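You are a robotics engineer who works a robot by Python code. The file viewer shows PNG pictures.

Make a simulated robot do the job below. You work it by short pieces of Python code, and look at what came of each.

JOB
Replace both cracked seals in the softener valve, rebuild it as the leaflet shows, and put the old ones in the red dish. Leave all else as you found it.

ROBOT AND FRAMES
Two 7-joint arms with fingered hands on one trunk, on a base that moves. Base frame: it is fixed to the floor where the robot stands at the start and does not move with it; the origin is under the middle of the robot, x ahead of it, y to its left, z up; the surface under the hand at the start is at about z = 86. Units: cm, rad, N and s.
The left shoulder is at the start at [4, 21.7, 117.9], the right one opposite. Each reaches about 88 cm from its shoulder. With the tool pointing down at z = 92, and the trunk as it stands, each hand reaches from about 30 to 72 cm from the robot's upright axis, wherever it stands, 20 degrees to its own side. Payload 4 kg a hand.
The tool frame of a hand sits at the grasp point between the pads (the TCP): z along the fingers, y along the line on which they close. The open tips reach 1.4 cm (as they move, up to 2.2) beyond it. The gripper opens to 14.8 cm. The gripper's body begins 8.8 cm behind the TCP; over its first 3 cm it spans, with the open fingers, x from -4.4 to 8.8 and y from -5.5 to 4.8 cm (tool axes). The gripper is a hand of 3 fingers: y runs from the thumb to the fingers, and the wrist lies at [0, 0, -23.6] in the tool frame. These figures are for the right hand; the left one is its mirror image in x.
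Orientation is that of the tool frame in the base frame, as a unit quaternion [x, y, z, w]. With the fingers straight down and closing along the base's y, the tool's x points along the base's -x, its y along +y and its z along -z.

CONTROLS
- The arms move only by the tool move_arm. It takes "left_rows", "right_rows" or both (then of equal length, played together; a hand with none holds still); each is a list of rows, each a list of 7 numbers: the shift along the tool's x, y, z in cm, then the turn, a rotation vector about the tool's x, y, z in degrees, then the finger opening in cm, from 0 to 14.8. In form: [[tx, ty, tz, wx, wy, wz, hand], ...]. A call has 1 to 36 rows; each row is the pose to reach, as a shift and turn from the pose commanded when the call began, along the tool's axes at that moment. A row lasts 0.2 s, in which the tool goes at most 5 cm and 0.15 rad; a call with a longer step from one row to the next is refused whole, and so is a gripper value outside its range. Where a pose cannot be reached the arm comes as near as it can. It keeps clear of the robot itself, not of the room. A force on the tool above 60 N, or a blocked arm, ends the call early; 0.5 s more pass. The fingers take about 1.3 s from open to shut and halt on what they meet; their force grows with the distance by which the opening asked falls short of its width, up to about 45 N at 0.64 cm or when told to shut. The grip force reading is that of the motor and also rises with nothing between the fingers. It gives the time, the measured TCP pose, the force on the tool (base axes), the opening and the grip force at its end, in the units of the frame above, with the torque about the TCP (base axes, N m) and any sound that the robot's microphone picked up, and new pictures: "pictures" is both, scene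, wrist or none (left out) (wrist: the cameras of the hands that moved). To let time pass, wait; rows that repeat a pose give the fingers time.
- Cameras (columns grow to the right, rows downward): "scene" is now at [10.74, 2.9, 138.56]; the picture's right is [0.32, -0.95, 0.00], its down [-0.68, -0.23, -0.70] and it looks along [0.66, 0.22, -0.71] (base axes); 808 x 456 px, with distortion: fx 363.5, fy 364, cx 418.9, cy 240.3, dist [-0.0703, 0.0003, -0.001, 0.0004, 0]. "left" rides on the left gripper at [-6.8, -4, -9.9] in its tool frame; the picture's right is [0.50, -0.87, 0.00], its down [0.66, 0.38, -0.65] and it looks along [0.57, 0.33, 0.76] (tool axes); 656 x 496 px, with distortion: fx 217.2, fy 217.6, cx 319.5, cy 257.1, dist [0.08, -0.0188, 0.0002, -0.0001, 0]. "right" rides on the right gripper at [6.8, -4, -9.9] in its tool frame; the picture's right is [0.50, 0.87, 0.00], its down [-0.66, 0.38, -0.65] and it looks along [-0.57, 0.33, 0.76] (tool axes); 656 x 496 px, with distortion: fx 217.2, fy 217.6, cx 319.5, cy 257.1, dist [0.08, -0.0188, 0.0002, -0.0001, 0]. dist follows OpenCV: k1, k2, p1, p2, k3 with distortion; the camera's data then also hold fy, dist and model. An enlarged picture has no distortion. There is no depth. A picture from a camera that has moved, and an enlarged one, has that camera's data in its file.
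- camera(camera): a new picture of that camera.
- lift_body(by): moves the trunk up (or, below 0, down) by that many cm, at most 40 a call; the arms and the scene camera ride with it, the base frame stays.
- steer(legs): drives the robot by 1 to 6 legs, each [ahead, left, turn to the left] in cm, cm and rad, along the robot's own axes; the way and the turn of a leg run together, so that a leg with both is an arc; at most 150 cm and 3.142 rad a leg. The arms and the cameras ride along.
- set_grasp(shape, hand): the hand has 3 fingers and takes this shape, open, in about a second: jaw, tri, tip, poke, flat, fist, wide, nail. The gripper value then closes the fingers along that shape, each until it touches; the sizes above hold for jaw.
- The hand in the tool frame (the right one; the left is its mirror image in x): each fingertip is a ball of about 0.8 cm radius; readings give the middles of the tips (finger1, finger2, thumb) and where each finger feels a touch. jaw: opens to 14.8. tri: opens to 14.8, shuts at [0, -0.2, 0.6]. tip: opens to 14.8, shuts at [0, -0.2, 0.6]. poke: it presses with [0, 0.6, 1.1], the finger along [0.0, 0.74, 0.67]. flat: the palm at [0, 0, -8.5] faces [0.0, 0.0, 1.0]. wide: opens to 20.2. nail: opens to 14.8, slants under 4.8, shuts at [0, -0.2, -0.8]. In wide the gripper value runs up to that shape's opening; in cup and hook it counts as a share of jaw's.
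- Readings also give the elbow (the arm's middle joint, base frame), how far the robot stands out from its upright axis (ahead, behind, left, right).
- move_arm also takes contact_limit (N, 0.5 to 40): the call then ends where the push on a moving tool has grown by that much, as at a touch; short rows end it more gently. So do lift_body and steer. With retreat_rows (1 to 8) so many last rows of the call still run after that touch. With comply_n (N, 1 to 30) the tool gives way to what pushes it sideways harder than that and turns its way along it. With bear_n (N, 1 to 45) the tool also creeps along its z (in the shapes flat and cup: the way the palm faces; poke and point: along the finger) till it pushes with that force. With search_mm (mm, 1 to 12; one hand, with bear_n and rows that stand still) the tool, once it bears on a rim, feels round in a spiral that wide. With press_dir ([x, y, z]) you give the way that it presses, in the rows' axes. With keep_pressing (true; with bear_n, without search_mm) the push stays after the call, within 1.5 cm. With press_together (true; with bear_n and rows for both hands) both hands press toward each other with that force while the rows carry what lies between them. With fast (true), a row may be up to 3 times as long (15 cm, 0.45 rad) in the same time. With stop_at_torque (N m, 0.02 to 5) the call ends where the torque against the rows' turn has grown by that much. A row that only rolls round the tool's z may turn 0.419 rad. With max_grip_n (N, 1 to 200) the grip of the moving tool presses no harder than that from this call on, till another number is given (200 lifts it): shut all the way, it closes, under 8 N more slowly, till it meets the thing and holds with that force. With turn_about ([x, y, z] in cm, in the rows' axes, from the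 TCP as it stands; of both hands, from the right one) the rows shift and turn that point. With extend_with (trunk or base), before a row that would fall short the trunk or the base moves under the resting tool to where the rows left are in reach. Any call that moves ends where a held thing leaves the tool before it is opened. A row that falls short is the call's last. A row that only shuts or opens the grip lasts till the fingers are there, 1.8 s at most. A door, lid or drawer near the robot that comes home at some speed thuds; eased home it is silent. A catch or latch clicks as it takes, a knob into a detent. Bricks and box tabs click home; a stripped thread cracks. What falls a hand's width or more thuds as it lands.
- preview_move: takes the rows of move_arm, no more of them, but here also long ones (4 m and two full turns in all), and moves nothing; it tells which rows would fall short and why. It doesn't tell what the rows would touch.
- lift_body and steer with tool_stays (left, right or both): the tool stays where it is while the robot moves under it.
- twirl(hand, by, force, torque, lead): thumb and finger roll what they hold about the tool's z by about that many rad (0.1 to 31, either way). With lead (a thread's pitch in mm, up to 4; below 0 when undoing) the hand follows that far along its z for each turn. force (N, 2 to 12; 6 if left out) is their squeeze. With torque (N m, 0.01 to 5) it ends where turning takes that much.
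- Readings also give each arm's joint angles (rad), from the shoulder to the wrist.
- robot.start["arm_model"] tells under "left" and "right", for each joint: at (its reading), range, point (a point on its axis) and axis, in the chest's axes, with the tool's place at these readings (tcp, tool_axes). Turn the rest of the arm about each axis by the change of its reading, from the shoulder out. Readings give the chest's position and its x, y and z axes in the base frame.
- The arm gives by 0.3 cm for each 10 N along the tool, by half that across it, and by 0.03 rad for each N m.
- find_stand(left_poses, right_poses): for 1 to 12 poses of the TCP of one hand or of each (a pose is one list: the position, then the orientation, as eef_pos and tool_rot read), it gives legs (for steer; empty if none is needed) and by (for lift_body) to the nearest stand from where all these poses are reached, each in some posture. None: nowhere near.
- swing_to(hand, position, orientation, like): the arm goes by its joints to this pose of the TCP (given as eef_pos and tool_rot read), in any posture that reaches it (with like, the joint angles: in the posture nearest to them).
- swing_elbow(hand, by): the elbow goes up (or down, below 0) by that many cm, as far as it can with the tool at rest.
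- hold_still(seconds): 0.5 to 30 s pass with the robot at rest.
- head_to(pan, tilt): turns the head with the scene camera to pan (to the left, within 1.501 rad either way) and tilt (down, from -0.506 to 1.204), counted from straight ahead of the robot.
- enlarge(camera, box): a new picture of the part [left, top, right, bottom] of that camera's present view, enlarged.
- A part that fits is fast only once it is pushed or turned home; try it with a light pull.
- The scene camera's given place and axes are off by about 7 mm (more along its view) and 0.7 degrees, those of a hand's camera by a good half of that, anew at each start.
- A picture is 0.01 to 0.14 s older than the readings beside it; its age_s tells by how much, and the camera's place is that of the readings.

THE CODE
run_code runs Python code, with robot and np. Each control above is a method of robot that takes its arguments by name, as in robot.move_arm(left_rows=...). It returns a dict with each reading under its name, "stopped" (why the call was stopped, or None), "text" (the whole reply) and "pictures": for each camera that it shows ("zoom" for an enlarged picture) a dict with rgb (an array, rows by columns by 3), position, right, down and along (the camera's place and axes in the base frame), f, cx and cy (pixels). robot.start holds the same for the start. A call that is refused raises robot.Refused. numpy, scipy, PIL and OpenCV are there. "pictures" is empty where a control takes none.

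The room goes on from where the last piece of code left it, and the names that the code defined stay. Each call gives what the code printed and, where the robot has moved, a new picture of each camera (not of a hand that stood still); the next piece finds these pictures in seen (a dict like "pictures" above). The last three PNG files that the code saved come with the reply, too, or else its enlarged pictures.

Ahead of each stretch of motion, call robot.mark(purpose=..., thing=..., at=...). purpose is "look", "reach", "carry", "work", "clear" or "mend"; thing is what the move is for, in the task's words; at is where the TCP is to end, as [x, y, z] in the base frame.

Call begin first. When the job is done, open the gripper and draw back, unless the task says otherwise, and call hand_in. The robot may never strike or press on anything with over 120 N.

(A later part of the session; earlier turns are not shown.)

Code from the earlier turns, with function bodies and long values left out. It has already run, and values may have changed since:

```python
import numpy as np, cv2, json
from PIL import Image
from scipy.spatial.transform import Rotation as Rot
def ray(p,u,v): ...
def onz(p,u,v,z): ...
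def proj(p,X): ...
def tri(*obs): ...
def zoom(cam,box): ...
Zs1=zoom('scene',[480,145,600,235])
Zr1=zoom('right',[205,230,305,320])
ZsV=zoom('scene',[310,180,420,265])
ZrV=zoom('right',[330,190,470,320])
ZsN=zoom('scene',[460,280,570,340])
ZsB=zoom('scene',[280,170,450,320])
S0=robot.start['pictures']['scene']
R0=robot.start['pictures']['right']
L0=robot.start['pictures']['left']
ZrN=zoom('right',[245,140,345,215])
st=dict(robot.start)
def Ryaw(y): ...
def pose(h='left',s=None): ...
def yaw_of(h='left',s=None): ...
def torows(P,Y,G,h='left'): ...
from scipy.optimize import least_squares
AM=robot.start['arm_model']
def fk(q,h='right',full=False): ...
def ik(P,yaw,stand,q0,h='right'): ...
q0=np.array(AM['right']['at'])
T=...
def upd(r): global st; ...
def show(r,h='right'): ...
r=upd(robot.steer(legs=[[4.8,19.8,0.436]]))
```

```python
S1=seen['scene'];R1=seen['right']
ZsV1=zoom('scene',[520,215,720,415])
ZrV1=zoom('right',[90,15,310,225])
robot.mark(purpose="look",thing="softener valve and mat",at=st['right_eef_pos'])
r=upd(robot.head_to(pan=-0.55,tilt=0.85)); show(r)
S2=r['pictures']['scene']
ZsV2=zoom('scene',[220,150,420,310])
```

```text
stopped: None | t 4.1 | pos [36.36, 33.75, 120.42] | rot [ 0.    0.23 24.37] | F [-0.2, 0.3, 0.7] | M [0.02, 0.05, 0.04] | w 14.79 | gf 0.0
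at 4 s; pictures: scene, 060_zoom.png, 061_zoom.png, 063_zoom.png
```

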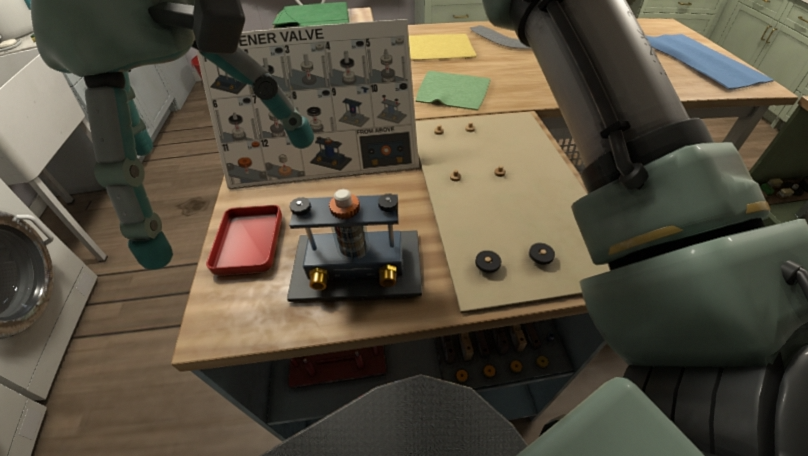

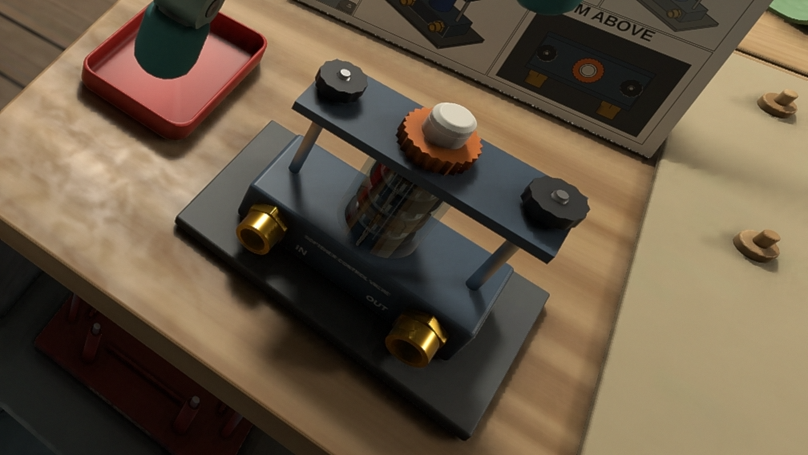

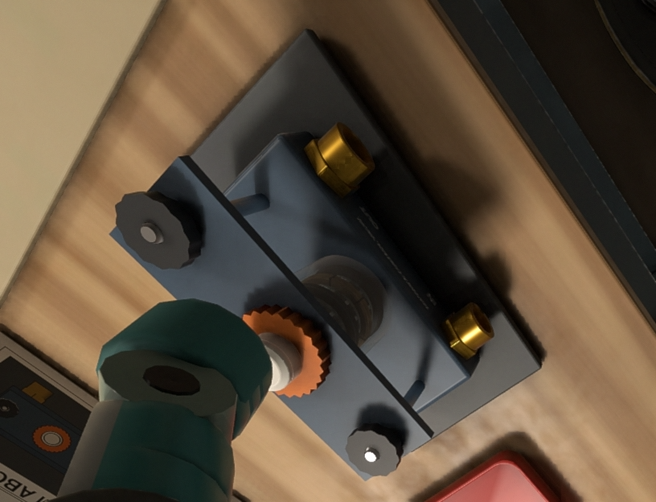

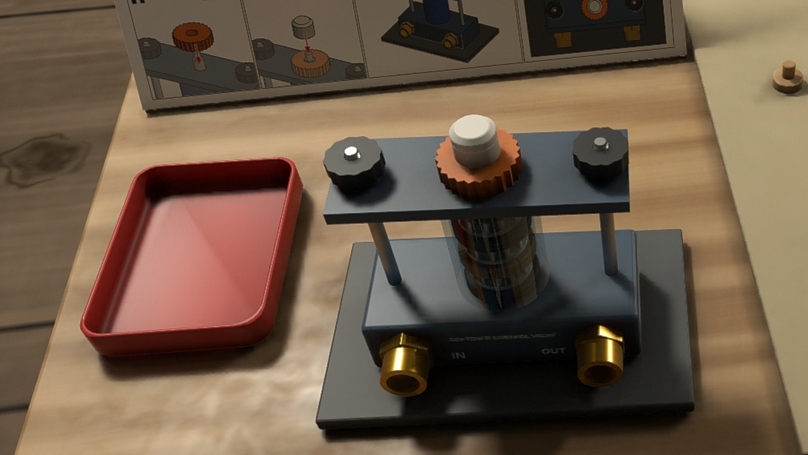

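```python
ZsN2=zoom('scene',[420,110,580,290])
OBS=[] # (view, cam, pic, name, u, v)
def add(view,cam,pic,**pts):
    for n,(u,v) in pts.items(): OBS.append((view,cam,pic,n,u,v))
add('s0','scene',ZsV,studR=(570,149),studL=(186,47),cap=(368,61),plNR=(578,267),plFR=(653,149),plNL=(109,135))
add('s0','scene',ZsB,bNR=(534,410),bFR=(621,241),bNL=(204,298))
add('s0','scene',Zs1,peg1=(209,316),peg2=(456,361),peg3=(255,84))
add('s0','scene',ZsN,newL=(177,143),newR=(632,248))
add('r0','right',ZrV,studR=(278,338),studL=(447,429),cap=(374,404),plNR=(293,259),plFR=(210,327),plNL=(496,388),bNR=(248,36),bFR=(98,205),bNL=(496,214))
add('r0','right',Zr1,peg1=(445,220),peg2=(234,145),peg3=(329,424))
add('r0','right',ZrN,newL=(487,351),newR=(176,193))
add('s1','scene',ZsV1,studR=(562,195),studL=(345,73),cap=(453,118),plNL=(292,104),plNR=(551,258),bNL=(175,220),bNR=(467,437),bFR=(549,293),peg1=(770,236),peg3=(790,95))
add('r1','right',ZrV1,studR=(148,234),studL=(370,455),plNR=(180,156),plFR=(109,233),plNL=(428,441),bNR=(307,29),bNL=(541,366))
add('s2','scene',ZsV2,studR=(601,142),studL=(351,151),cap=(472,127),plNL=(324,213),plNR=(630,203),plFR=(628,129),bNL=(317,421),bNR=(694,402),bFR=(682,230),peg1=(790,66))
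CAL={'scene':np.zeros(6),'right':np.zeros(6)}
def corr(p,c):
    M=np.array([p['right'],p['down'],p['along']],float).T
    U,_,Vt=np.linalg.svd(M);M=U@Vt
    M2=M@Rot.from_rotvec(c[3:]).as_matrix()
    q=dict(p);q['position']=np.array(p['position'])+M@c[:3];q['right'],q['down'],q['along']=M2.T
    return q
def pj(p,X):
    if p.get('dist') is not None: return proj(p,X)
    c=(np.array(X)-p['position'])@np.array([p['right'],p['down'],p['along']]).T
    return np.stack([p['cx']+p['f']*c[...,0]/c[...,2],p['cy']+p['f']*c[...,1]/c[...,2]],-1)
def bundle(extra=None,verbose=True):
    global PTS,VW
    names=sorted({o[3] for o in OBS});views=sorted({o[0] for o in OBS})
    X0=[]
    for n in names:
        ob=[(o[2],o[4],o[5]) for o in OBS if o[3]==n]
        X0.append(tri(*ob)[0] if len(ob)>1 else onz(*ob[0],90))
    def un(x):
        return {'scene':x[:6],'right':x[6:12]},{v:x[12+6*i:18+6*i] for i,v in enumerate(views)},{n:x[12+6*len(views)+3*i:15+6*len(views)+3*i] for i,n in enumerate(names)}
    def f(x):
        C,V,P=un(x);res=[];cache={}
        for v,c,p,n,u,w in OBS:
            if id(p) not in cache: cache[id(p)]=corr(p,C[c]+V[v])
            res+=list((pj(cache[id(p)],P[n])-[u,w])/2.0)
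        res+=list(C['scene']/[.5,.5,.8,.008,.008,.008])+list(C['right']/[.3,.3,.4,.005,.005,.005])
        for v in views: res+=list(V[v]/[.08,.08,.08,.003,.003,.003])
        for grp in (['studR','studL'],['plNR','plFR','plNL'],['bNR','bFR','bNL'],['peg1','peg2','peg3'],['newL','newR']):
            res+=[(P[g][2]-P[grp[0]][2])/.03 for g in grp[1:]]
        res+=list(((P['studR']+P['studL'])/2-P['cap'])[:2]/.05)
        if extra: res+=list(extra(P,C,V))
        return np.array(res)
    s=least_squares(f,np.r_[np.zeros(12+6*len(views)),np.ravel(X0)],loss='soft_l1')
    C,VW,PTS=un(s.x);CAL.update(C)
    cov=np.linalg.inv(s.jac.T@s.jac);sd=un(np.sqrt(np.diag(cov)))
    if verbose:
        print('cost',s.cost,'max px',np.abs(s.fun[:2*len(OBS)]).max()*2)
        for c in C: print(c,C[c][:3],np.degrees(C[c][3:]),'sd',sd[0][c][:3])
        for n in names: print(n,PTS[n],'sd',sd[2][n])
bundle()
```

```text
cost 17.573672304602734 max px 4.660722392279979
scene [ 0.61 -0.3   1.06] [-0.14  0.29  0.5 ] sd [0.28 0.31 0.33]
right [0.21 0.06 0.1 ] [-0.09 -0.04 -0.04] sd [0.3  0.26 0.35]
bFR [57.61 13.94 87.14] sd [0.48 0.34 0.51]
bNL [45.38 36.73 87.14] sd [0.4  0.35 0.51]
bNR [43.81 15.   87.14] sd [0.38 0.29 0.51]
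cap [ 51.54  25.38 103.02] sd [0.39 0.31 0.43]
newL [48.06  3.05 88.66] sd [0.41 0.3  0.54]
newR [48.33 -7.02 88.66] sd [0.41 0.32 0.54]
peg1 [71.97  3.74 88.75] sd [0.64 0.38 0.59]
peg2 [72.26 -6.28 88.75] sd [0.65 0.39 0.59]
peg3 [89.96  4.23 88.75] sd [0.84 0.44 0.59]
plFR [53.71 17.38 99.98] sd [0.41 0.31 0.44]
plNL [49.39 33.4  99.98] sd [0.4  0.33 0.44]
plNR [48.14 17.82 99.98] sd [0.37 0.29 0.44]
studL [ 52.    31.77 101.76] sd [0.4  0.32 0.43]
studR [ 51.06  18.98 101.76] sd [0.39 0.3  0.43]
at 4 s; pictures: 065_zoom.png
```

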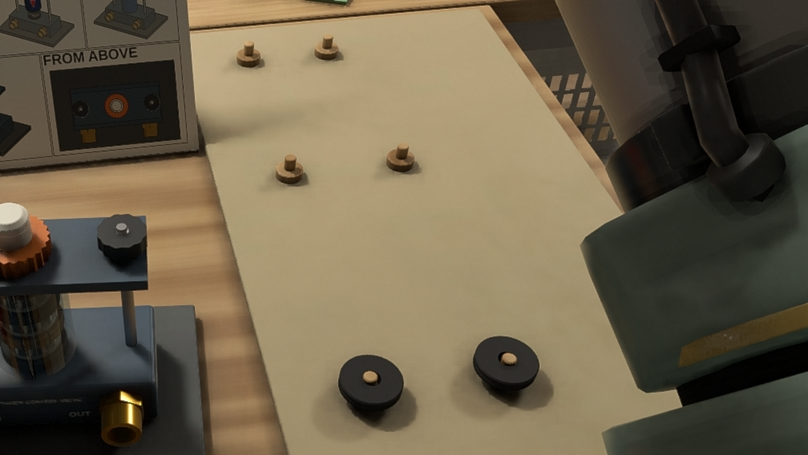

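```python
cmd=dict(p=np.array([36.42,33.70,120.42]),R=Ryaw(24.4),g=14.8)
YAW=86.0
LOG=[]
def rows_of(P,RR,G):
    Ri=cmd['R'].inv()
    return [[*map(float,Ri.apply(np.array(p)-cmd['p'])),*map(float,(Ri*r_).as_rotvec(degrees=True)),float(np.clip(g,0,14.8))] for p,r_,g in zip(P,RR,G)]
def plan(wps,v=3.8,acc=1.3,rad=3.0,vend=None):
    """wps: dicts p, R(optional), g(optional), r (corner radius), v (speed cap for the leg that ends here, cm/row)"""
    Ps=[cmd['p']];Rs=[np.zeros(3)];Gs=[cmd['g']];Vs=[v];rr=[0]
    for w in wps:
        Ps.append(np.array(w['p'],float));Rs.append((w['R']*cmd['R'].inv()).as_rotvec() if 'R' in w else Rs[-1]);Gs.append(w.get('g',Gs[-1]));Vs.append(w.get('v',v));rr.append(w.get('r',rad))
    Q=np.c_[np.array(Ps),np.array(Rs),Gs]
    L=[np.linalg.norm(Q[i+1,:3]-Q[i,:3]) for i in range(len(Q)-1)]
    D=[Q[0]];DV=[Vs[1]];cur=Q[0]
    for i in range(1,len(Q)):
        last=i==len(Q)-1
        r_=0 if last else min(rr[i],L[i-1]*(0.5 if i>1 else 1),L[i]*(0.5 if i<len(Q)-2 else 1))
        a=Q[i]+(Q[i-1]-Q[i])*(r_/L[i-1] if r_>0 else 0)
        for t in np.linspace(0,1,80)[1:]: D.append(cur+(a-cur)*t);DV.append(Vs[i])
        cur=a
        if r_>0:
            b=Q[i]+(Q[i+1]-Q[i])*r_/L[i]
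            for t in np.linspace(0,1,40)[1:]: D.append((1-t)**2*a+2*t*(1-t)*Q[i]+t*t*b);DV.append(max(min(Vs[i],Vs[i+1]),min(v,2.6)) if True else 0)
            cur=b
    D=np.array(D);dd=np.diff(D,axis=0)
    ds=np.maximum.reduce([np.linalg.norm(dd[:,:3],axis=1),np.linalg.norm(dd[:,3:6],axis=1)*v/0.135,np.full(len(dd),1e-6)])
    vv=np.array(DV,float);vv[0]=0.15;vv[-1]=0.15
    for i in range(1,len(vv)): vv[i]=min(vv[i],np.sqrt(vv[i-1]**2+2*acc*ds[i-1]))
    for i in range(len(vv)-2,-1,-1): vv[i]=min(vv[i],np.sqrt(vv[i+1]**2+2*acc*ds[i]))
    T=np.r_[0,np.cumsum(ds/((vv[1:]+vv[:-1])/2))]
    n=max(1,int(np.ceil(T[-1])));ts=np.linspace(0,T[-1],n+1)[1:]
    O=np.array([np.interp(ts,T,D[:,k]) for k in range(7)]).T
    return O[:,:3],[Rot.from_rotvec(x)*cmd['R'] for x in O[:,3:6]],O[:,6]
def run(P,RR,G,quiet=False,**kw):
    r=upd(robot.move_arm(right_rows=rows_of(P,RR,G),**kw))
    cmd.update(p=np.array(P[-1],float),R=RR[-1],g=float(G[-1]))
    LOG.append((cmd['p'].copy(),cmd['R'],{k:v for k,v in r.items() if k!='pictures'}))
    if not quiet:
        show(r); print('   rows',len(P),'cmd',cmd['p'],'meas-cmd',np.array(r['right_eef_pos'])-cmd['p'])
    return r
def go(wps,v=3.8,acc=1.3,rad=3.0,**kw):
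    return run(*plan(wps,v,acc,rad),**kw)
robot.mark(purpose="reach",thing="white cap",at=[51.5,25.4,107.5])
r=upd(robot.set_grasp(shape='tip',hand='right'));show(r);print(r['right_fingertips'])
r=go([dict(p=(51.5,25.4,107.5),R=Ryaw(YAW),g=5.0)])
print(r['text'])
```

```text
stopped: None | t 5.0 | pos [36.36, 33.75, 120.42] | rot [ 0.    0.23 24.37] | F [0.1, -1.6, -0.3] | M [0.0, 0.01, 0.02] | w 14.79 | gf 0.0
[[7.08, 4.12, 0.68], [-7.1, 4.08, 0.67], [-0.01, -8.15, 0.57]]
stopped: None | t 8.5 | pos [51.31, 25.28, 107.75] | rot [-0.13 -0.13 86.03] | F [0.1, 0.3, 0.4] | M [0.01, -0.01, -0.01] | w 4.91 | gf 0.1
   rows 11 cmd [ 51.5  25.4 107.5] meas-cmd [-0.19 -0.12  0.25]
time_s: 8.5
left_eef_pos: [20.23, 66.38, 120.82]
left_tool_rot: [-0.213, 0.977, -0.002, 0.0]
left_ft_force: [0.0, -0.8, -0.4]
left_moment: [-0.03, -0.01, 0.01]
left_grip_width: 14.77
left_grip_force: 0.1
left_shape: jaw
left_fingertips: [[-7.1, 4.1, 0.63], [7.16, 4.18, 0.59], [0.05, -8.27, 0.65]]
left_joint angles: [-0.164, 2.407, 0.419, 1.859, -1.292, 1.778, -1.621]
left_elbow: [-7.67, 66.2, 144.94]
right_eef_pos: [51.31, 25.28, 107.75]
right_tool_rot: [-0.682, 0.731, -0.001, 0.001]
right_ft_force: [0.1, 0.3, 0.4]
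right_moment: [0.01, -0.01, -0.01]
right_grip_width: 4.91
right_grip_force: 0.1
right_shape: tip
right_fingertips: [[2.78, 1.59, 0.63], [-2.81, 1.62, 0.56], [0.04, -3.33, 0.63]]
right_joint angles: [1.915, 0.625, -1.634, 1.756, -1.953, 2.032, 0.955]
right_elbow: [47.94, -2.6, 128.26]
right joints allow a turn about the tool's z of: [2.443, -4.014]
trunk travel left (down, up): [-35.0, 15.6]
robot x, y, heading: [0.76, 20.57, 0.426]
stands out: [55.1, 27.6, 53.4, 47.1]
chest position: [0.82, 20.52, 117.89]
chest axes: [[0.9096, 0.4154, -0.0038], [-0.4154, 0.9096, -0.0005], [0.0032, 0.002, 1.0]]
head pan, tilt: [-0.55, 0.85]
at 8 s; pictures: scene, right
```

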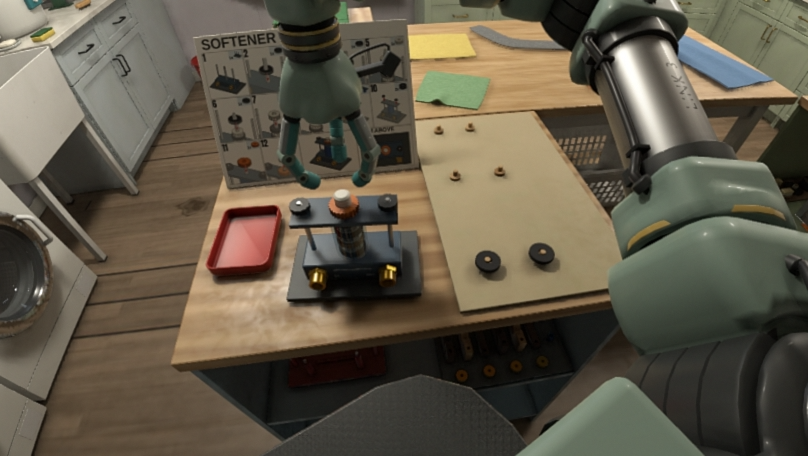

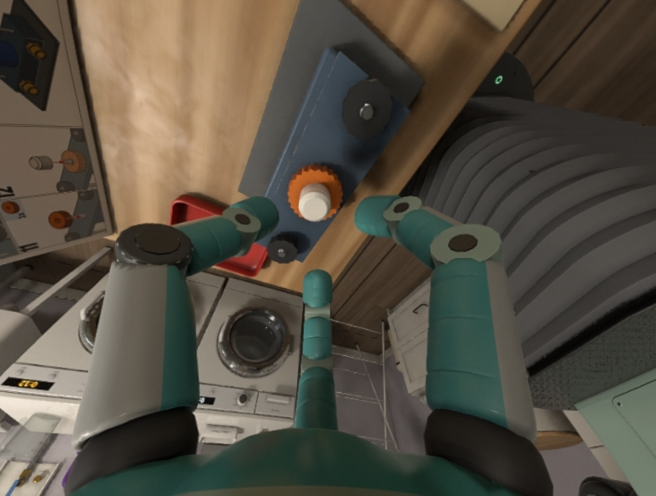

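```python
R3=seen['right'];S3=seen['scene']
ZrV3=zoom('right',[220,40,440,280])
ZrC3=zoom('right',[235,160,405,320])
ZsV3=zoom('scene',[270,140,420,260])
```

```text
at 8 s; pictures: 069_zoom.png, 070_zoom.png, 071_zoom.png
```

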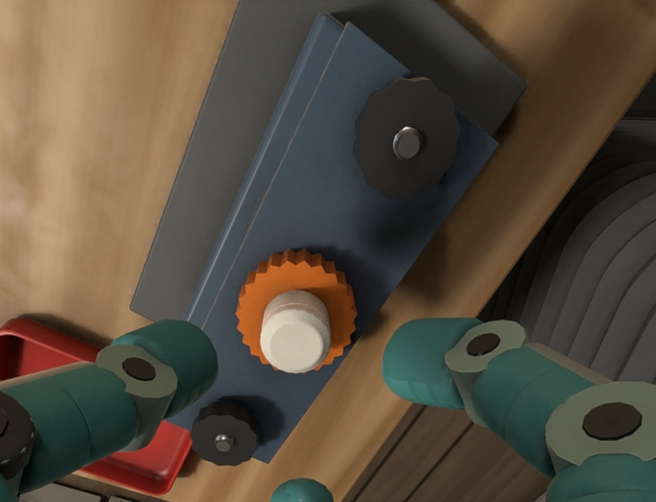

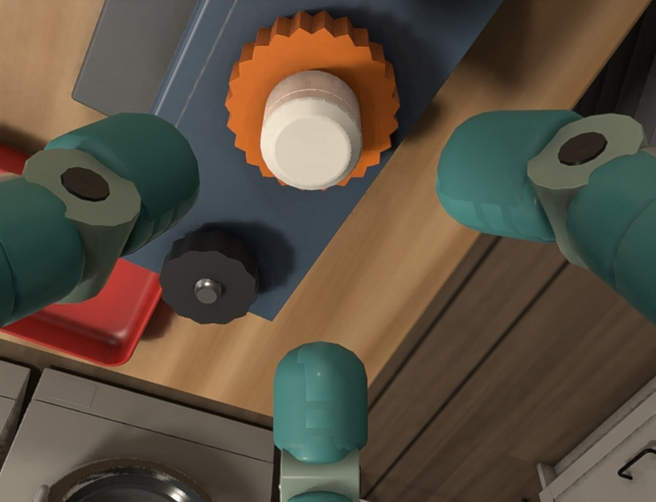

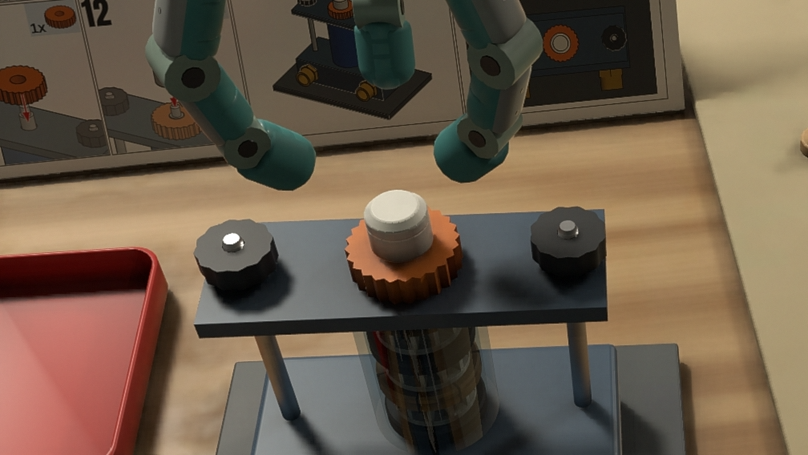

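```python
from PIL import ImageDraw
add('r3','right',ZrV3,studR=(406,144),studL=(222,443),cap=(296,341),plNR=(499,144),plFR=(347,22),plNL=(268,463),bNR=(526,86),bFL=(130,309))
add('s2','scene',ZsV3,studR=(567,227),studL=(232,240),cap=(396,207),plNL=(194,326),plNR=(607,308),plFR=(605,210))
add('s2','scene',ZsV2,bFL=(353,243))
add('s2','scene',ZsN2,newL=(370,377),newR=(509,358),peg1=(290,158),peg2=(402,148),peg3=(249,44))
bundle()
def circ(c,r,n=48):
    a=np.linspace(0,2*np.pi,n+1);return np.array(c,float)+np.c_[r*np.cos(a),r*np.sin(a),0*a]
def overlay(p,curves,fn,cal=None,sc=1,crop=None):
    q=corr(p,cal) if cal is not None else p
    im=Image.fromarray(np.array(p['rgb'],np.uint8)).resize((p['rgb'].shape[1]*sc,p['rgb'].shape[0]*sc),Image.BICUBIC);d=ImageDraw.Draw(im)
    cols=['yellow','cyan','lime','magenta','red','white']
    for i,c in enumerate(curves):
        uv=(np.atleast_2d(pj(q,c))+0.5)*sc-0.5
        if len(uv)==1: u,v=uv[0];d.line([u-5,v,u+5,v],fill=cols[i%6]);d.line([u,v-5,u,v+5],fill=cols[i%6])
        else:
            for u,v in uv: d.ellipse([u-.8,v-.8,u+.8,v+.8],fill=cols[i%6])
    if crop: im=im.crop([c*sc for c in crop])
    im.save(fn)
C=PTS['cap'];zp=PTS['plNR'][2]
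pp,RR_=pose();tips=pp+RR_.apply(st['right_fingertips'])
def at(c,z): return np.array([c[0],c[1],z])
cur=[circ(C,0.8),circ(at(C,zp+1.2),1.1),circ(at(C,zp+1.2),2.0),circ(at(C,zp),2.0),circ(at(PTS['studR'],zp+1.2),1.6),circ(at(PTS['studR'],zp),1.6)]+[circ(t,0.8) for t in tips]
overlay(ZsV3,cur,'a.png',CAL['scene']+VW['s2'],2);overlay(ZrC3,cur,'b.png',CAL['right']+VW['r3'],2)
print(VW['r3'],VW['s2'])
```

```text
cost 21.232669254450357 max px 4.819276276812047
scene [ 0.64 -0.38  1.14] [-0.18  0.29  0.52] sd [0.2  0.31 0.31]
right [0.15 0.12 0.21] [-0.06 -0.07 -0.04] sd [0.15 0.25 0.31]
bFL [59.43 35.87 87.02] sd [0.24 0.23 0.52]
bFR [57.78 13.92 87.  ] sd [0.23 0.18 0.42]
bNL [45.54 36.77 87.  ] sd [0.18 0.17 0.42]
bNR [43.95 14.99 87.  ] sd [0.16 0.14 0.42]
cap [ 51.71  25.39 102.9 ] sd [0.15 0.14 0.39]
newL [48.18  3.02 88.58] sd [0.2  0.16 0.45]
newR [48.46 -7.06 88.58] sd [0.22 0.18 0.45]
peg1 [72.19  3.71 88.59] sd [0.37 0.21 0.49]
peg2 [72.48 -6.33 88.59] sd [0.38 0.23 0.49]
peg3 [90.23  4.2  88.59] sd [0.51 0.26 0.49]
plFR [53.9  17.39 99.88] sd [0.16 0.14 0.4 ]
plNL [49.5  33.43 99.89] sd [0.15 0.15 0.4 ]
plNR [48.27 17.82 99.89] sd [0.14 0.13 0.39]
studL [ 52.19  31.81 101.62] sd [0.15 0.14 0.39]
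studR [ 51.24  19.   101.62] sd [0.15 0.14 0.39]
[ 0.    0.01  0.01  0.   -0.    0.  ] [ 0. -0.  0. -0. -0.  0.]
at 8 s; pictures: a.png, b.png
```

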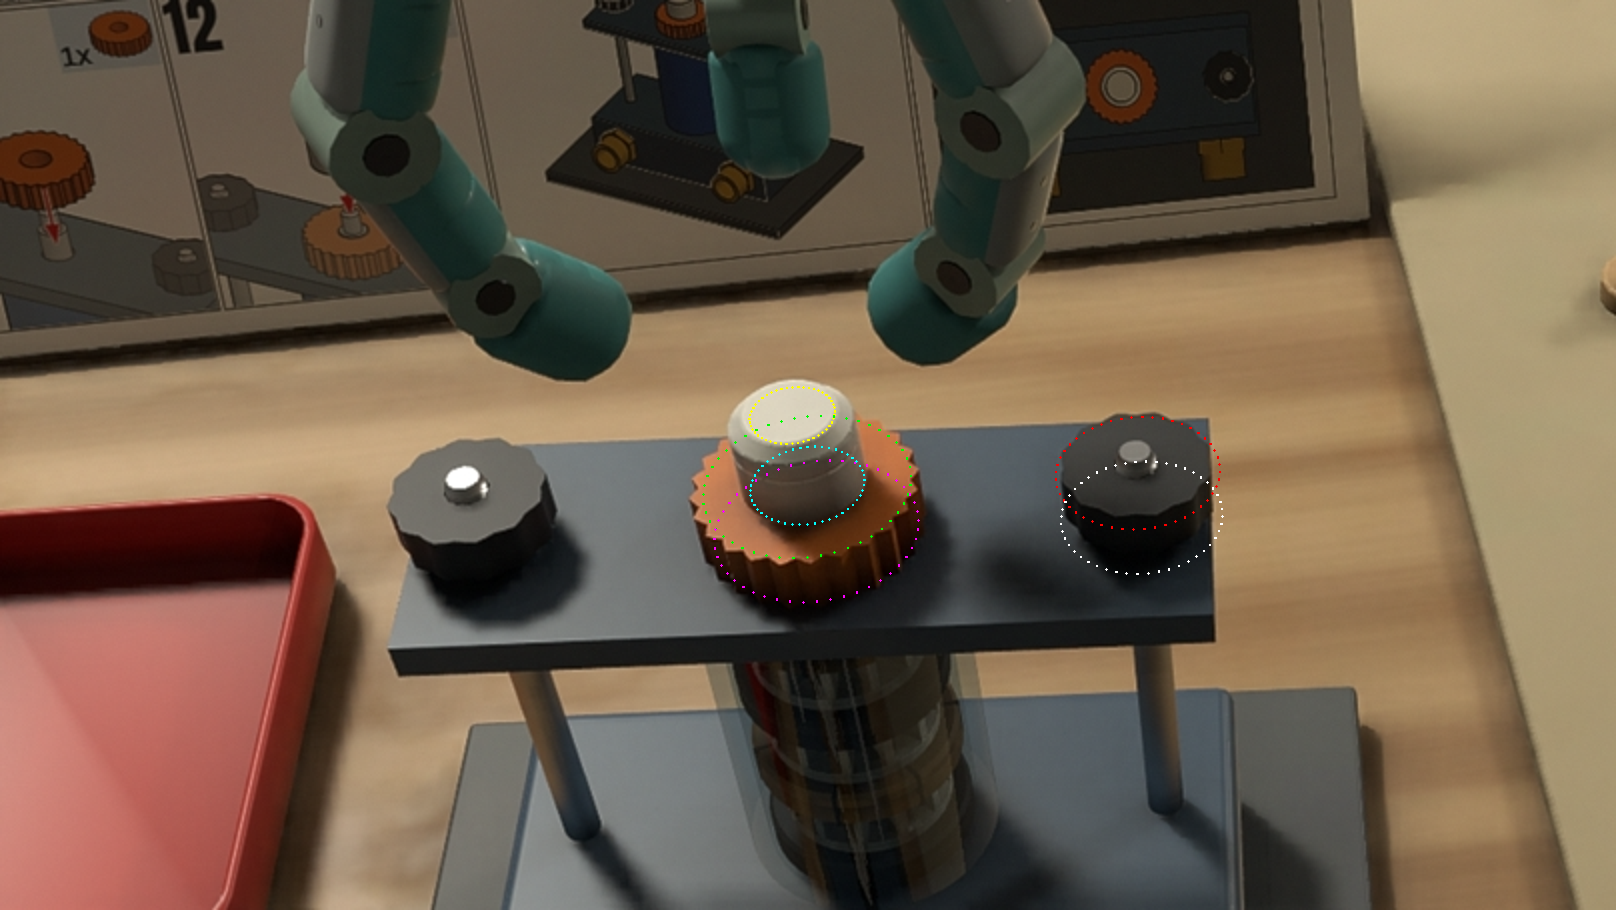

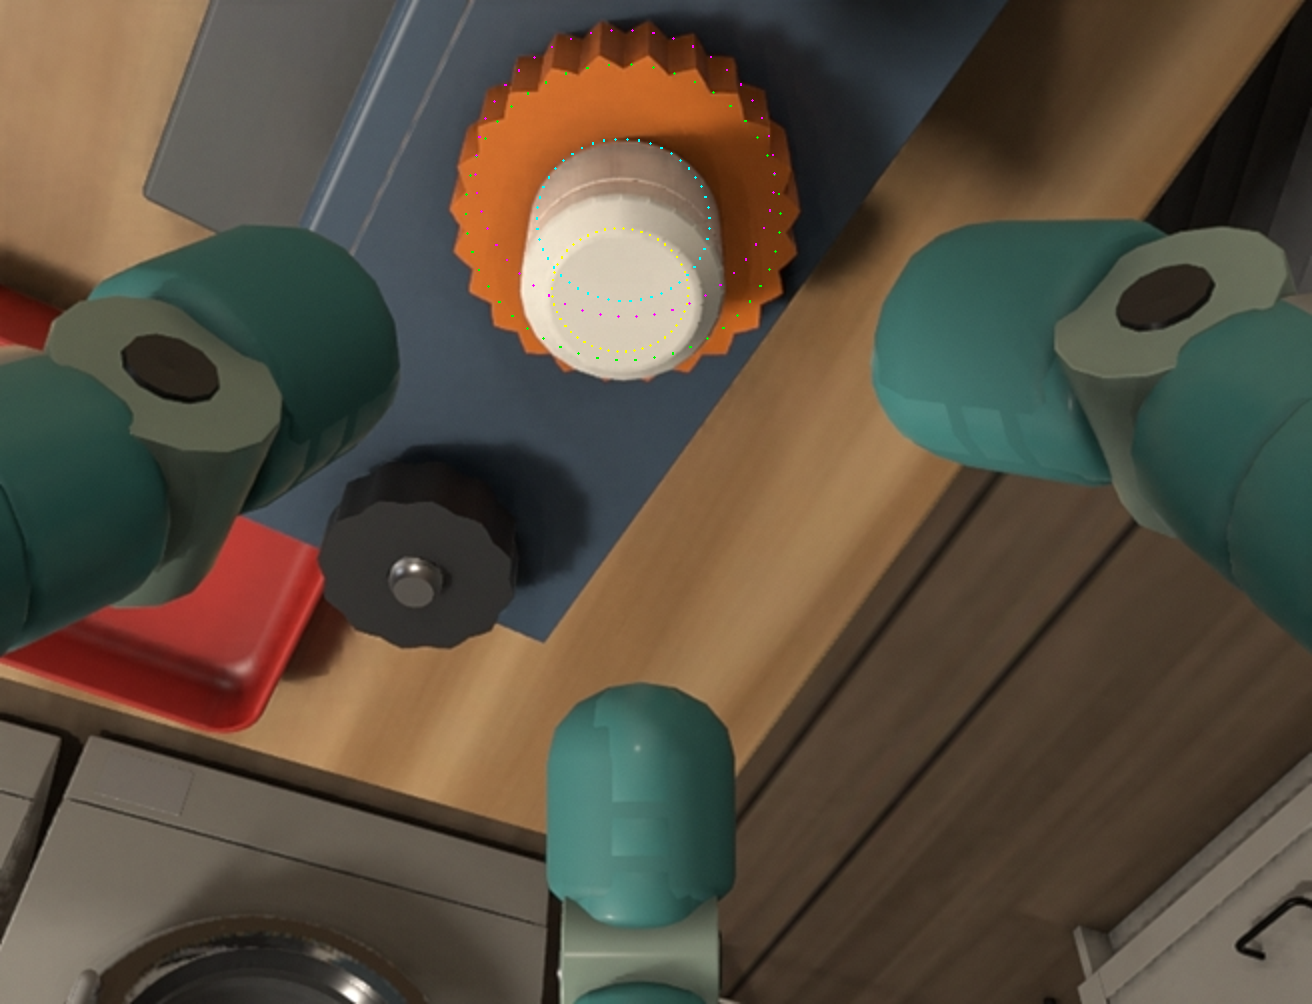

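```python
def tipsW(s=None):
    s=s or st;pp,RR_=pose('right',s);return pp+RR_.apply(s['right_fingertips'])
def sph(p,c,r):
    d=np.array(c)-p['position'];d/=np.linalg.norm(d);a=np.cross(d,[0,0,1.]);a/=np.linalg.norm(a);b=np.cross(d,a)
    t=np.linspace(0,2*np.pi,49);return c+r*(np.outer(np.cos(t),a)+np.outer(np.sin(t),b))
tips=tipsW();print(tips)
overlay(ZsV3,[sph(ZsV3,t,0.8) for t in tips],'a.png',CAL['scene']+VW['s2'],2,crop=(130,0,600,260));overlay(ZrC3,[sph(ZrC3,t,0.8) for t in tips],'b.png',CAL['right']+VW['r3'],1)
```

```text
[[ 49.53  22.62 107.12]
 [ 49.89  28.2  107.19]
 [ 54.63  25.01 107.13]]
at 8 s; pictures: a.png, b.png
```

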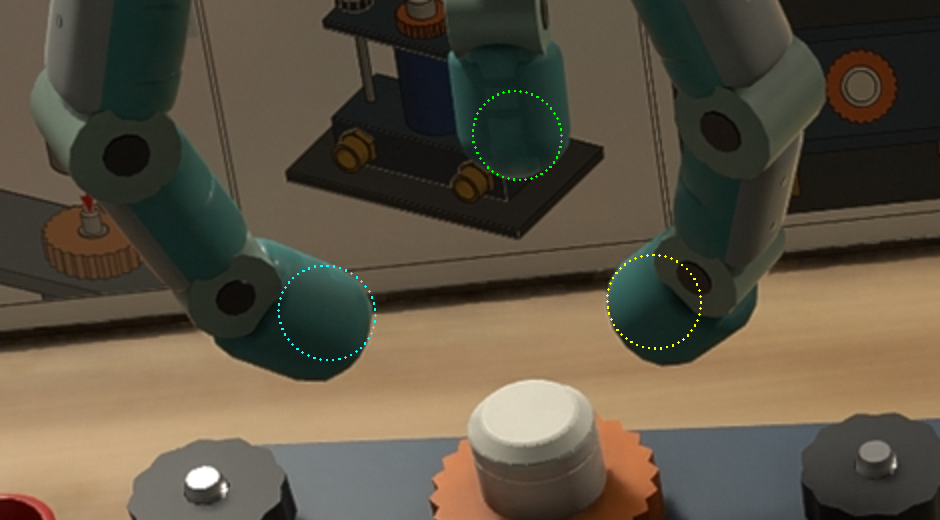

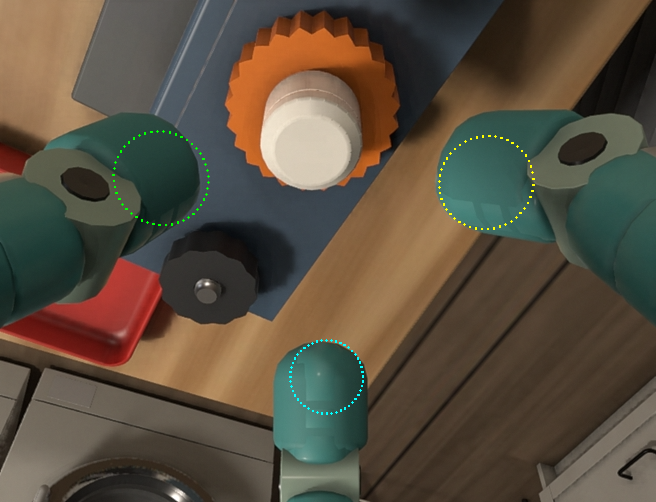

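```python
def tipinfo(s=None):
    s=s or st;T=np.array(s['right_fingertips']);A=np.c_[2*T[:,:2],np.ones(3)];x=np.linalg.solve(A,(T[:,:2]**2).sum(1));rad=np.sqrt(x[2]+x[0]**2+x[1]**2)
    pp,RR_=pose('right',s);c=pp+RR_.apply([x[0],x[1],T[:,2].mean()])
    print('   tips',T.tolist(),'centre tool',x[:2],'dia',round(2*(rad-.8),2),'world',c,{k:v for k,v in s.items() if 'touch' in k or 'feel' in k or 'sound' in k})
    return c
def upd(r):
    global st
    st=dict(r);return r
def grip(g,n=1,**kw):
    return run([cmd['p']]*n,[cmd['R']]*n,[g]*n,**kw)
# re-base the dead-reckoned pose on the measured one
cmd['p']=np.array([51.33,25.29,107.73])
robot.mark(purpose="reach",thing="white cap",at=[51.63,25.36,102.85])
r=go([dict(p=(51.63,25.36,104.6),g=3.8,r=1),dict(p=(51.63,25.36,102.85),g=3.6,v=0.5)],contact_limit=4)
if not r['stopped']:
    r=grip(0,max_grip_n=20);print(r['text']);tipinfo()
    z1=zoom('right',[235,160,405,320]);z2=zoom('scene',[290,160,400,240])
```

```text
stopped: None | t 10.9 | pos [51.71, 25.31, 102.65] | rot [-0.13 -0.13 86.03] | F [0.3, 0.0, -0.3] | M [-0.01, -0.05, -0.02] | w 3.59 | gf 0.1
   rows 5 cmd [ 51.63  25.36 102.85] meas-cmd [ 0.08 -0.05 -0.2 ]
stopped: None | t 12.1 | pos [51.7, 25.33, 102.7] | rot [ 0.    0.   86.03] | F [1.1, -0.1, 1.2] | M [-0.01, 0.05, 0.02] | w 2.36 | gf 20.7
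   rows 1 cmd [ 51.63  25.36 102.85] meas-cmd [ 0.07 -0.03 -0.15]
time_s: 12.1
left_eef_pos: [20.23, 66.38, 120.82]
left_tool_rot: [-0.213, 0.977, -0.002, 0.0]
left_ft_force: [0.1, -0.7, -0.1]
left_mean force: [-0.21, -0.03, -0.08]
left_moment: [0.03, 0.01, 0.01]
left_grip_width: 14.77
left_grip_force: 0.0
left_shape: jaw
left_fingertips: [[-7.1, 4.1, 0.63], [7.16, 4.18, 0.59], [0.05, -8.27, 0.65]]
left_joint angles: [-0.166, 2.407, 0.419, 1.859, -1.292, 1.778, -1.621]
left_elbow: [-7.67, 66.2, 144.94]
right_eef_pos: [51.7, 25.33, 102.7]
right_tool_rot: [-0.682, 0.731, 0.0, 0.0]
right_ft_force: [1.1, -0.1, 1.2]
right_mean force: [-0.17, 0.01, 0.53]
right_moment: [-0.01, 0.05, 0.02]
right_grip_width: 2.36
right_grip_force: 20.7
right_shape: tip
right_fingertips: [[1.97, 1.2, 0.72], [-1.99, 1.21, 0.73], [0.01, -1.79, 0.57]]
right_touch: [[1.93, 1.2, 1.52], [-1.86, 1.22, 1.49], [-0.12, -2.02, 1.48]]
right_joint angles: [1.812, 0.637, -1.642, 1.796, -2.002, 1.946, 1.018]
right_elbow: [48.97, -2.65, 125.2]
right joints allow a turn about the tool's z of: [2.443, -4.014]
trunk travel left (down, up): [-35.0, 15.6]
robot x, y, heading: [0.76, 20.57, 0.426]
stands out: [54.6, 27.6, 53.4, 47.5]
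chest position: [0.82, 20.51, 117.89]
chest axes: [[0.9096, 0.4154, -0.0038], [-0.4154, 0.9096, -0.0005], [0.0032, 0.002, 1.0]]
head pan, tilt: [-0.55, 0.85]
   tips [[1.97, 1.2, 0.72], [-1.99, 1.21, 0.73], [0.01, -1.79, 0.57]] centre tool [-0.01  0.36] dia 2.7 world [ 51.34  25.37 102.03] {'right_touch': [[1.93, 1.2, 1.52], [-1.86, 1.22, 1.49], [-0.12, -2.02, 1.48]]}
at 12 s; pictures: scene, right, 074_zoom.png, 075_zoom.png
```

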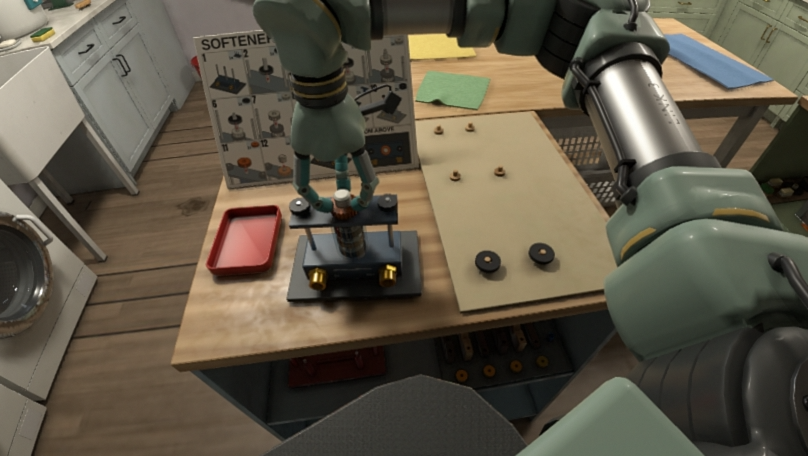

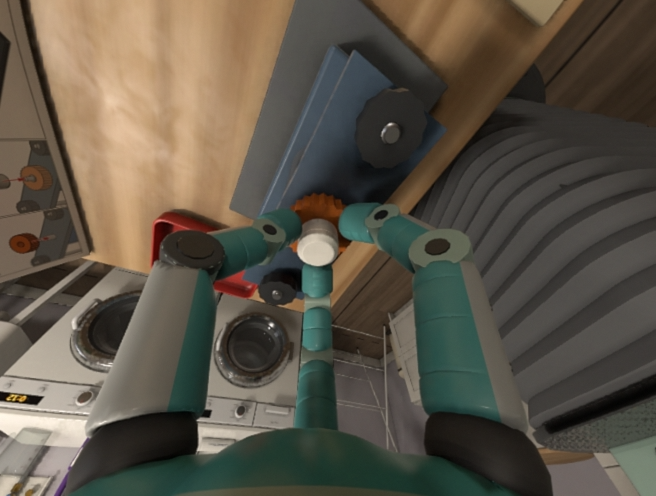

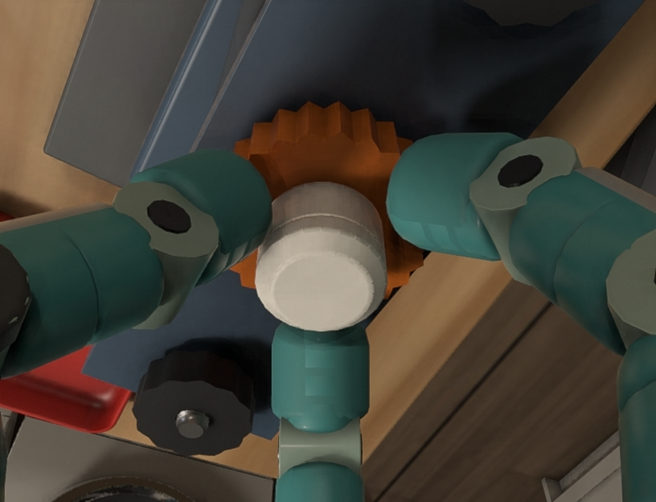

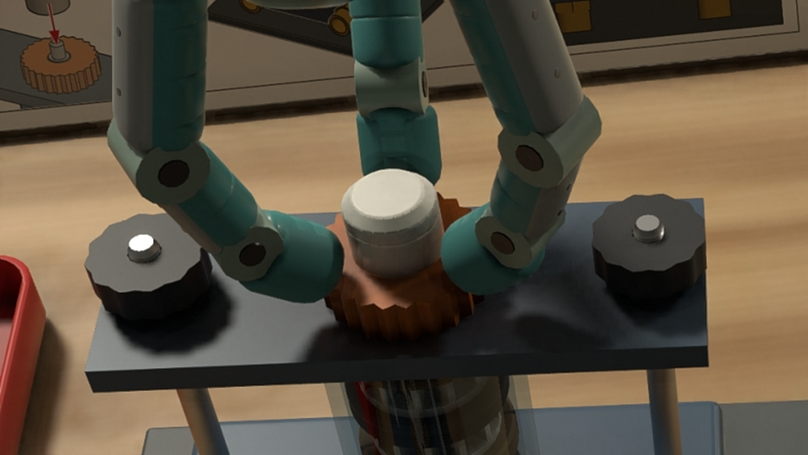

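```python
def sync(keep_xy=False):
    p=np.array(st['right_eef_pos'],float)
    if keep_xy: cmd['p'][2]=p[2]
    else: cmd['p']=p
sync()
robot.mark(purpose="mend",thing="white cap",at=[51.55,25.35,103.08])
tgt=np.array([51.55,25.35,103.08])
r=run([cmd['p'],(cmd['p']+tgt)/2,tgt,tgt],[cmd['R']]*4,[3.2,3.2,3.2,0],max_grip_n=20);tipinfo();print(r.get('right_mean force'))
z1=zoom('right',[235,160,405,320]);z2=zoom('scene',[290,160,400,240])
```

```text
stopped: None | t 14.6 | pos [51.57, 25.29, 103.1] | rot [-0.13 -0.13 85.95] | F [0.8, -0.9, -0.6] | M [0.04, -0.03, -0.04] | w 2.0 | gf 13.8
   rows 4 cmd [ 51.55  25.35 103.08] meas-cmd [ 0.02 -0.06  0.02]
   tips [[1.41, 0.86, 0.52], [-1.58, 0.88, 0.48], [0.03, -1.62, 0.62]] centre tool [-0.09  0.07] dia 1.79 world [ 51.51  25.39 102.56] {'right_touch': [[0.9, 0.66, 0.41], [-1.15, 0.61, 0.54], [-0.12, -1.32, 0.62]]}
None
at 15 s; pictures: scene, right, 078_zoom.png, 079_zoom.png
```

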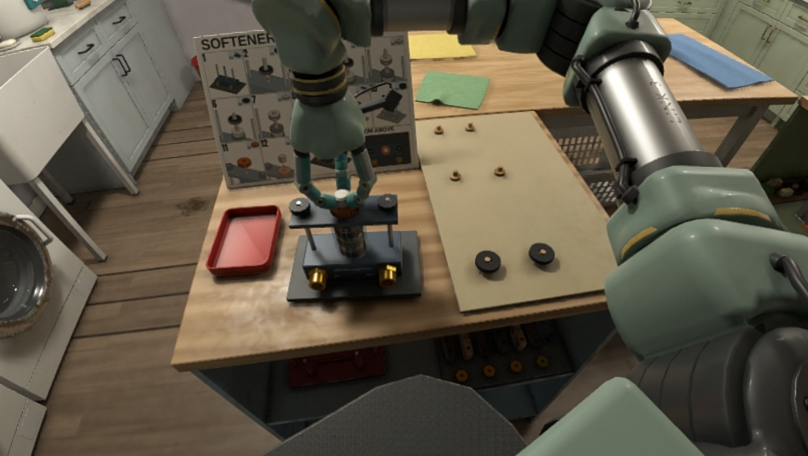

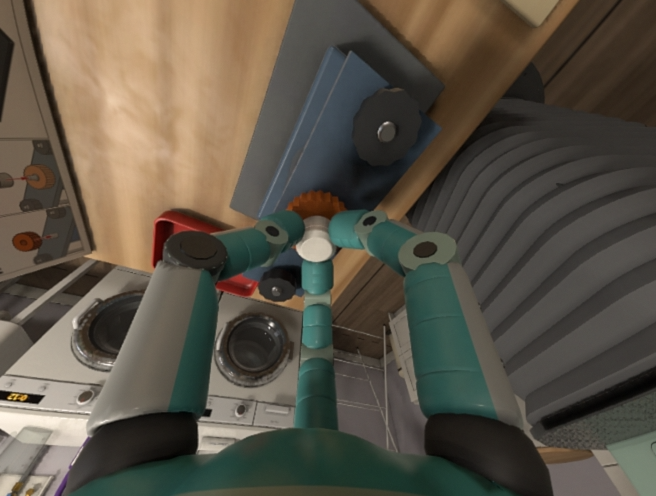

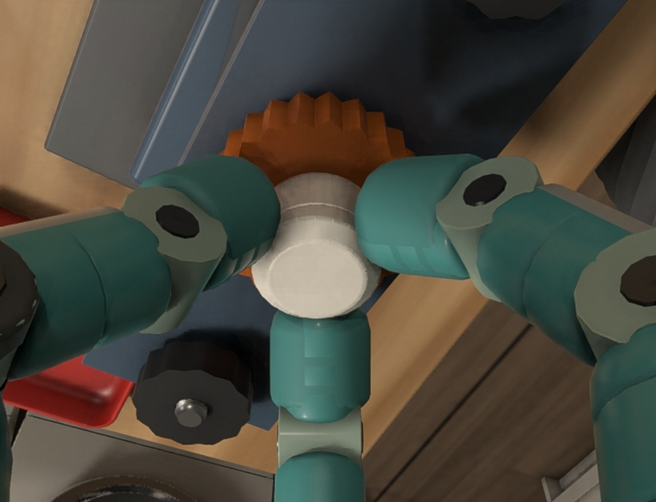

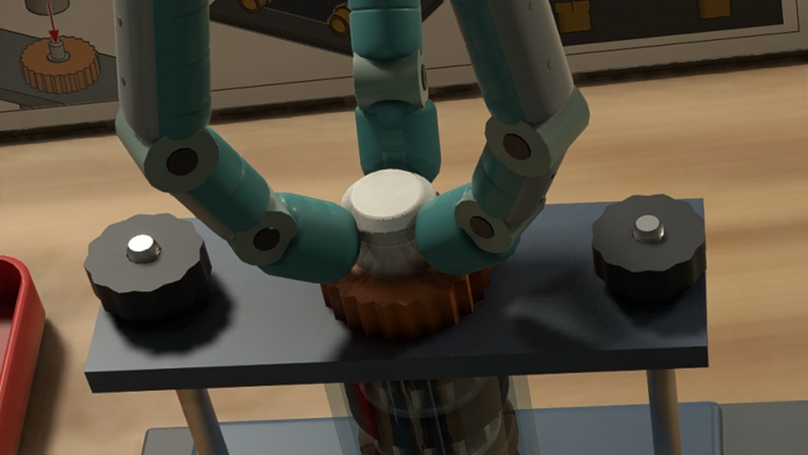

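```python
REF={'cap_seated':(z1,z2,dict(st))}
cmd['p']=np.array([51.56,25.32,103.09])
robot.mark(purpose="work",thing="white cap",at=[51.56,25.32,106.3])
r=go([dict(p=cmd['p']+[0,0,1.2],v=0.4,r=0),dict(p=cmd['p']+[0,0,3.2],v=1.5)]);tipinfo()
print([l for l in r['text'].split('\n') if 'sound' in l or 'heard' in l or 'stop' in l])
z1=zoom('right',[235,160,405,320]);z2=zoom('scene',[290,160,400,240])
```

```text
stopped: None | t 16.4 | pos [51.47, 25.41, 106.35] | rot [ 0.    0.   86.03] | F [0.6, 0.1, -0.2] | M [0.0, -0.03, 0.02] | w 2.04 | gf 13.6
   rows 6 cmd [ 51.56  25.32 106.29] meas-cmd [-0.09  0.09  0.06]
   tips [[1.36, 0.79, 0.46], [-1.5, 0.9, 0.43], [0.03, -1.62, 0.62]] centre tool [-0.1   0.02] dia 1.7 world [ 51.45  25.51 105.85] {'right_touch': [[0.95, 0.5, 0.54], [-1.11, 0.58, 0.49], [-0.04, -1.27, 0.55]]}
['heard: pop']
at 16 s; pictures: scene, right, 082_zoom.png, 083_zoom.png
```

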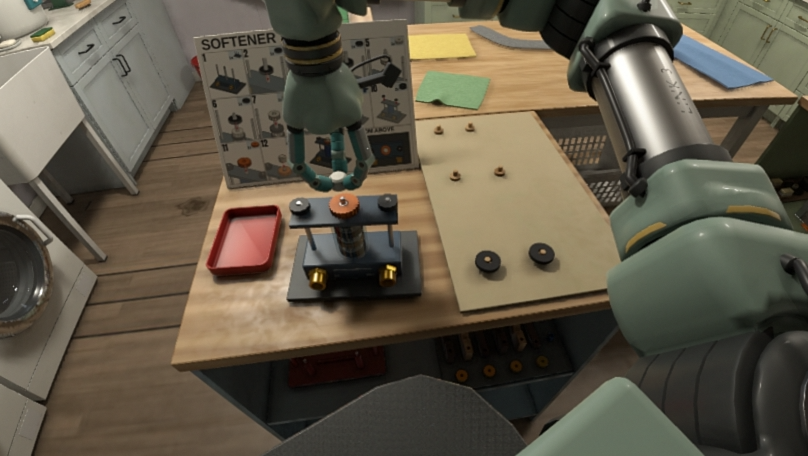

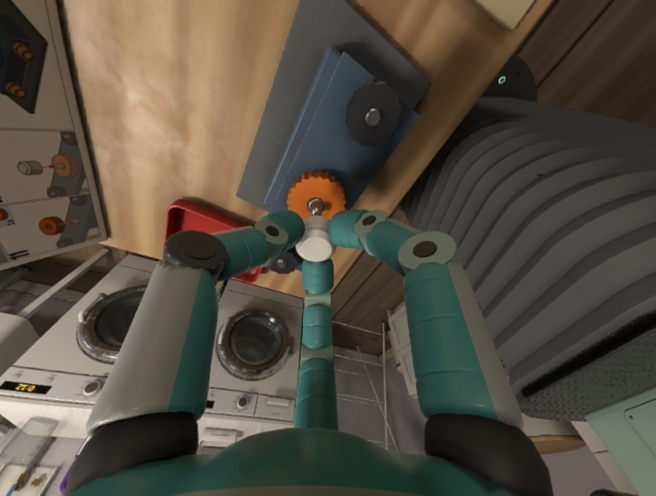

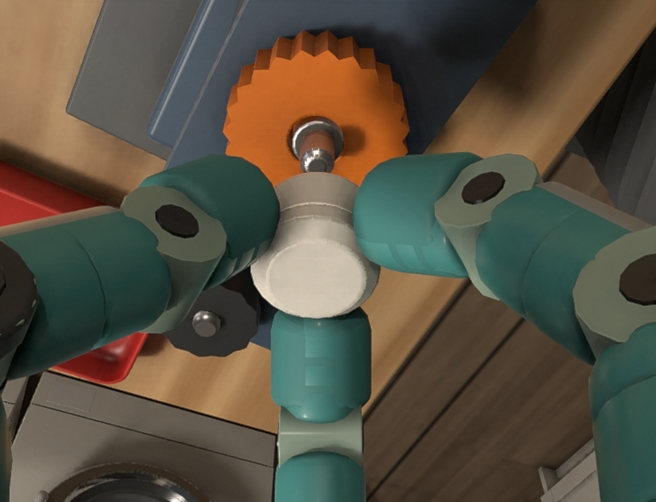

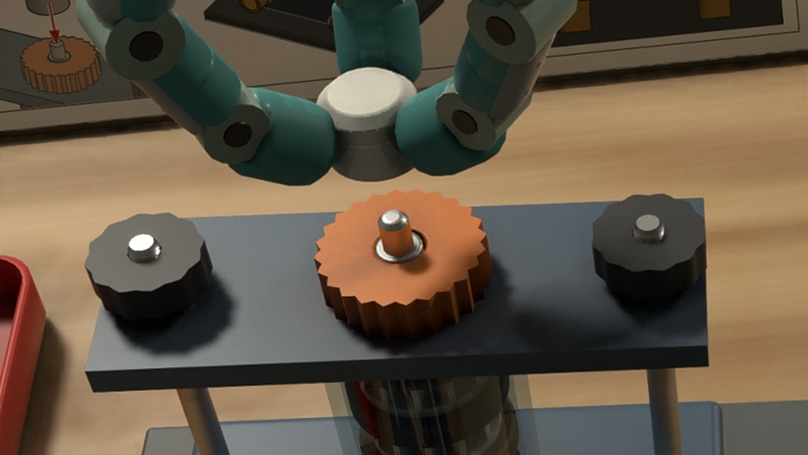

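```python
REF['cap_up']=(z1,z2,dict(st))
def extra_lines(r):
    ls=[l for l in r['text'].split('\n') if not l.startswith(('left_','right_','time_s','trunk','robot x','stands','chest','head pan','right joints'))]
    if ls: print('   >>',ls)
def down_to_touch(zmin,step=0.1,lim=2.5):
    n=int(np.ceil((cmd['p'][2]-zmin)/step));zs=np.linspace(cmd['p'][2],zmin,n+1)[1:]
    r=run([at(cmd['p'],z) for z in zs],[cmd['R']]*n,[cmd['g']]*n,contact_limit=lim)
    if r['stopped']: sync(keep_xy=True)
    extra_lines(r);return r
PARK={}
robot.mark(purpose="carry",thing="white cap",at=[66,-15,88.3])
r=go([dict(p=(53.5,19,107.0),r=4),dict(p=(66,-15,97),r=6),dict(p=(66,-15,89.2))]);extra_lines(r)
r=down_to_touch(87.4,step=0.12);tipinfo()
z1=zoom('right',[235,160,405,320])
```

```text
stopped: None | t 20.7 | pos [65.79, -14.78, 89.11] | rot [ 0.13 -0.13 85.95] | F [-0.3, -1.1, -0.2] | M [0.02, -0.03, 0.03] | w 2.0 | gf 16.3
   rows 16 cmd [ 66.  -15.   89.2] meas-cmd [-0.21  0.22 -0.09]
stopped: stopped in row 8 (right hand): the force on the tool changed by as much as was asked; the commanded pose now lies on the row's line, as far along as the tool got | t 22.9 | pos [65.99, -14.98, 88.6] | rot [ 0.13 -0.13 86.03] | F [-0.6, -0.7, 1.0] | M [0.0, 0.0, 0.04] | w 2.0 | gf 18.0
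   rows 15 cmd [ 66.  -15.   87.4] meas-cmd [-0.01  0.02  1.2 ]
   >> ["stopped in row 8 (right hand): the force on the tool changed by as much as was asked; the commanded pose now lies on the row's line, as far along as the tool got"]
   tips [[1.33, 0.72, 0.52], [-1.5, 0.89, 0.52], [0.03, -1.62, 0.62]] centre tool [-0.13  0.  ] dia 1.66 world [ 66.   -14.85  88.05] {'right_touch': [[0.94, 0.5, 0.51], [-1.11, 0.59, 0.51], [-0.16, -1.21, 0.63]]}
at 23 s; pictures: scene, right, 087_zoom.png
```

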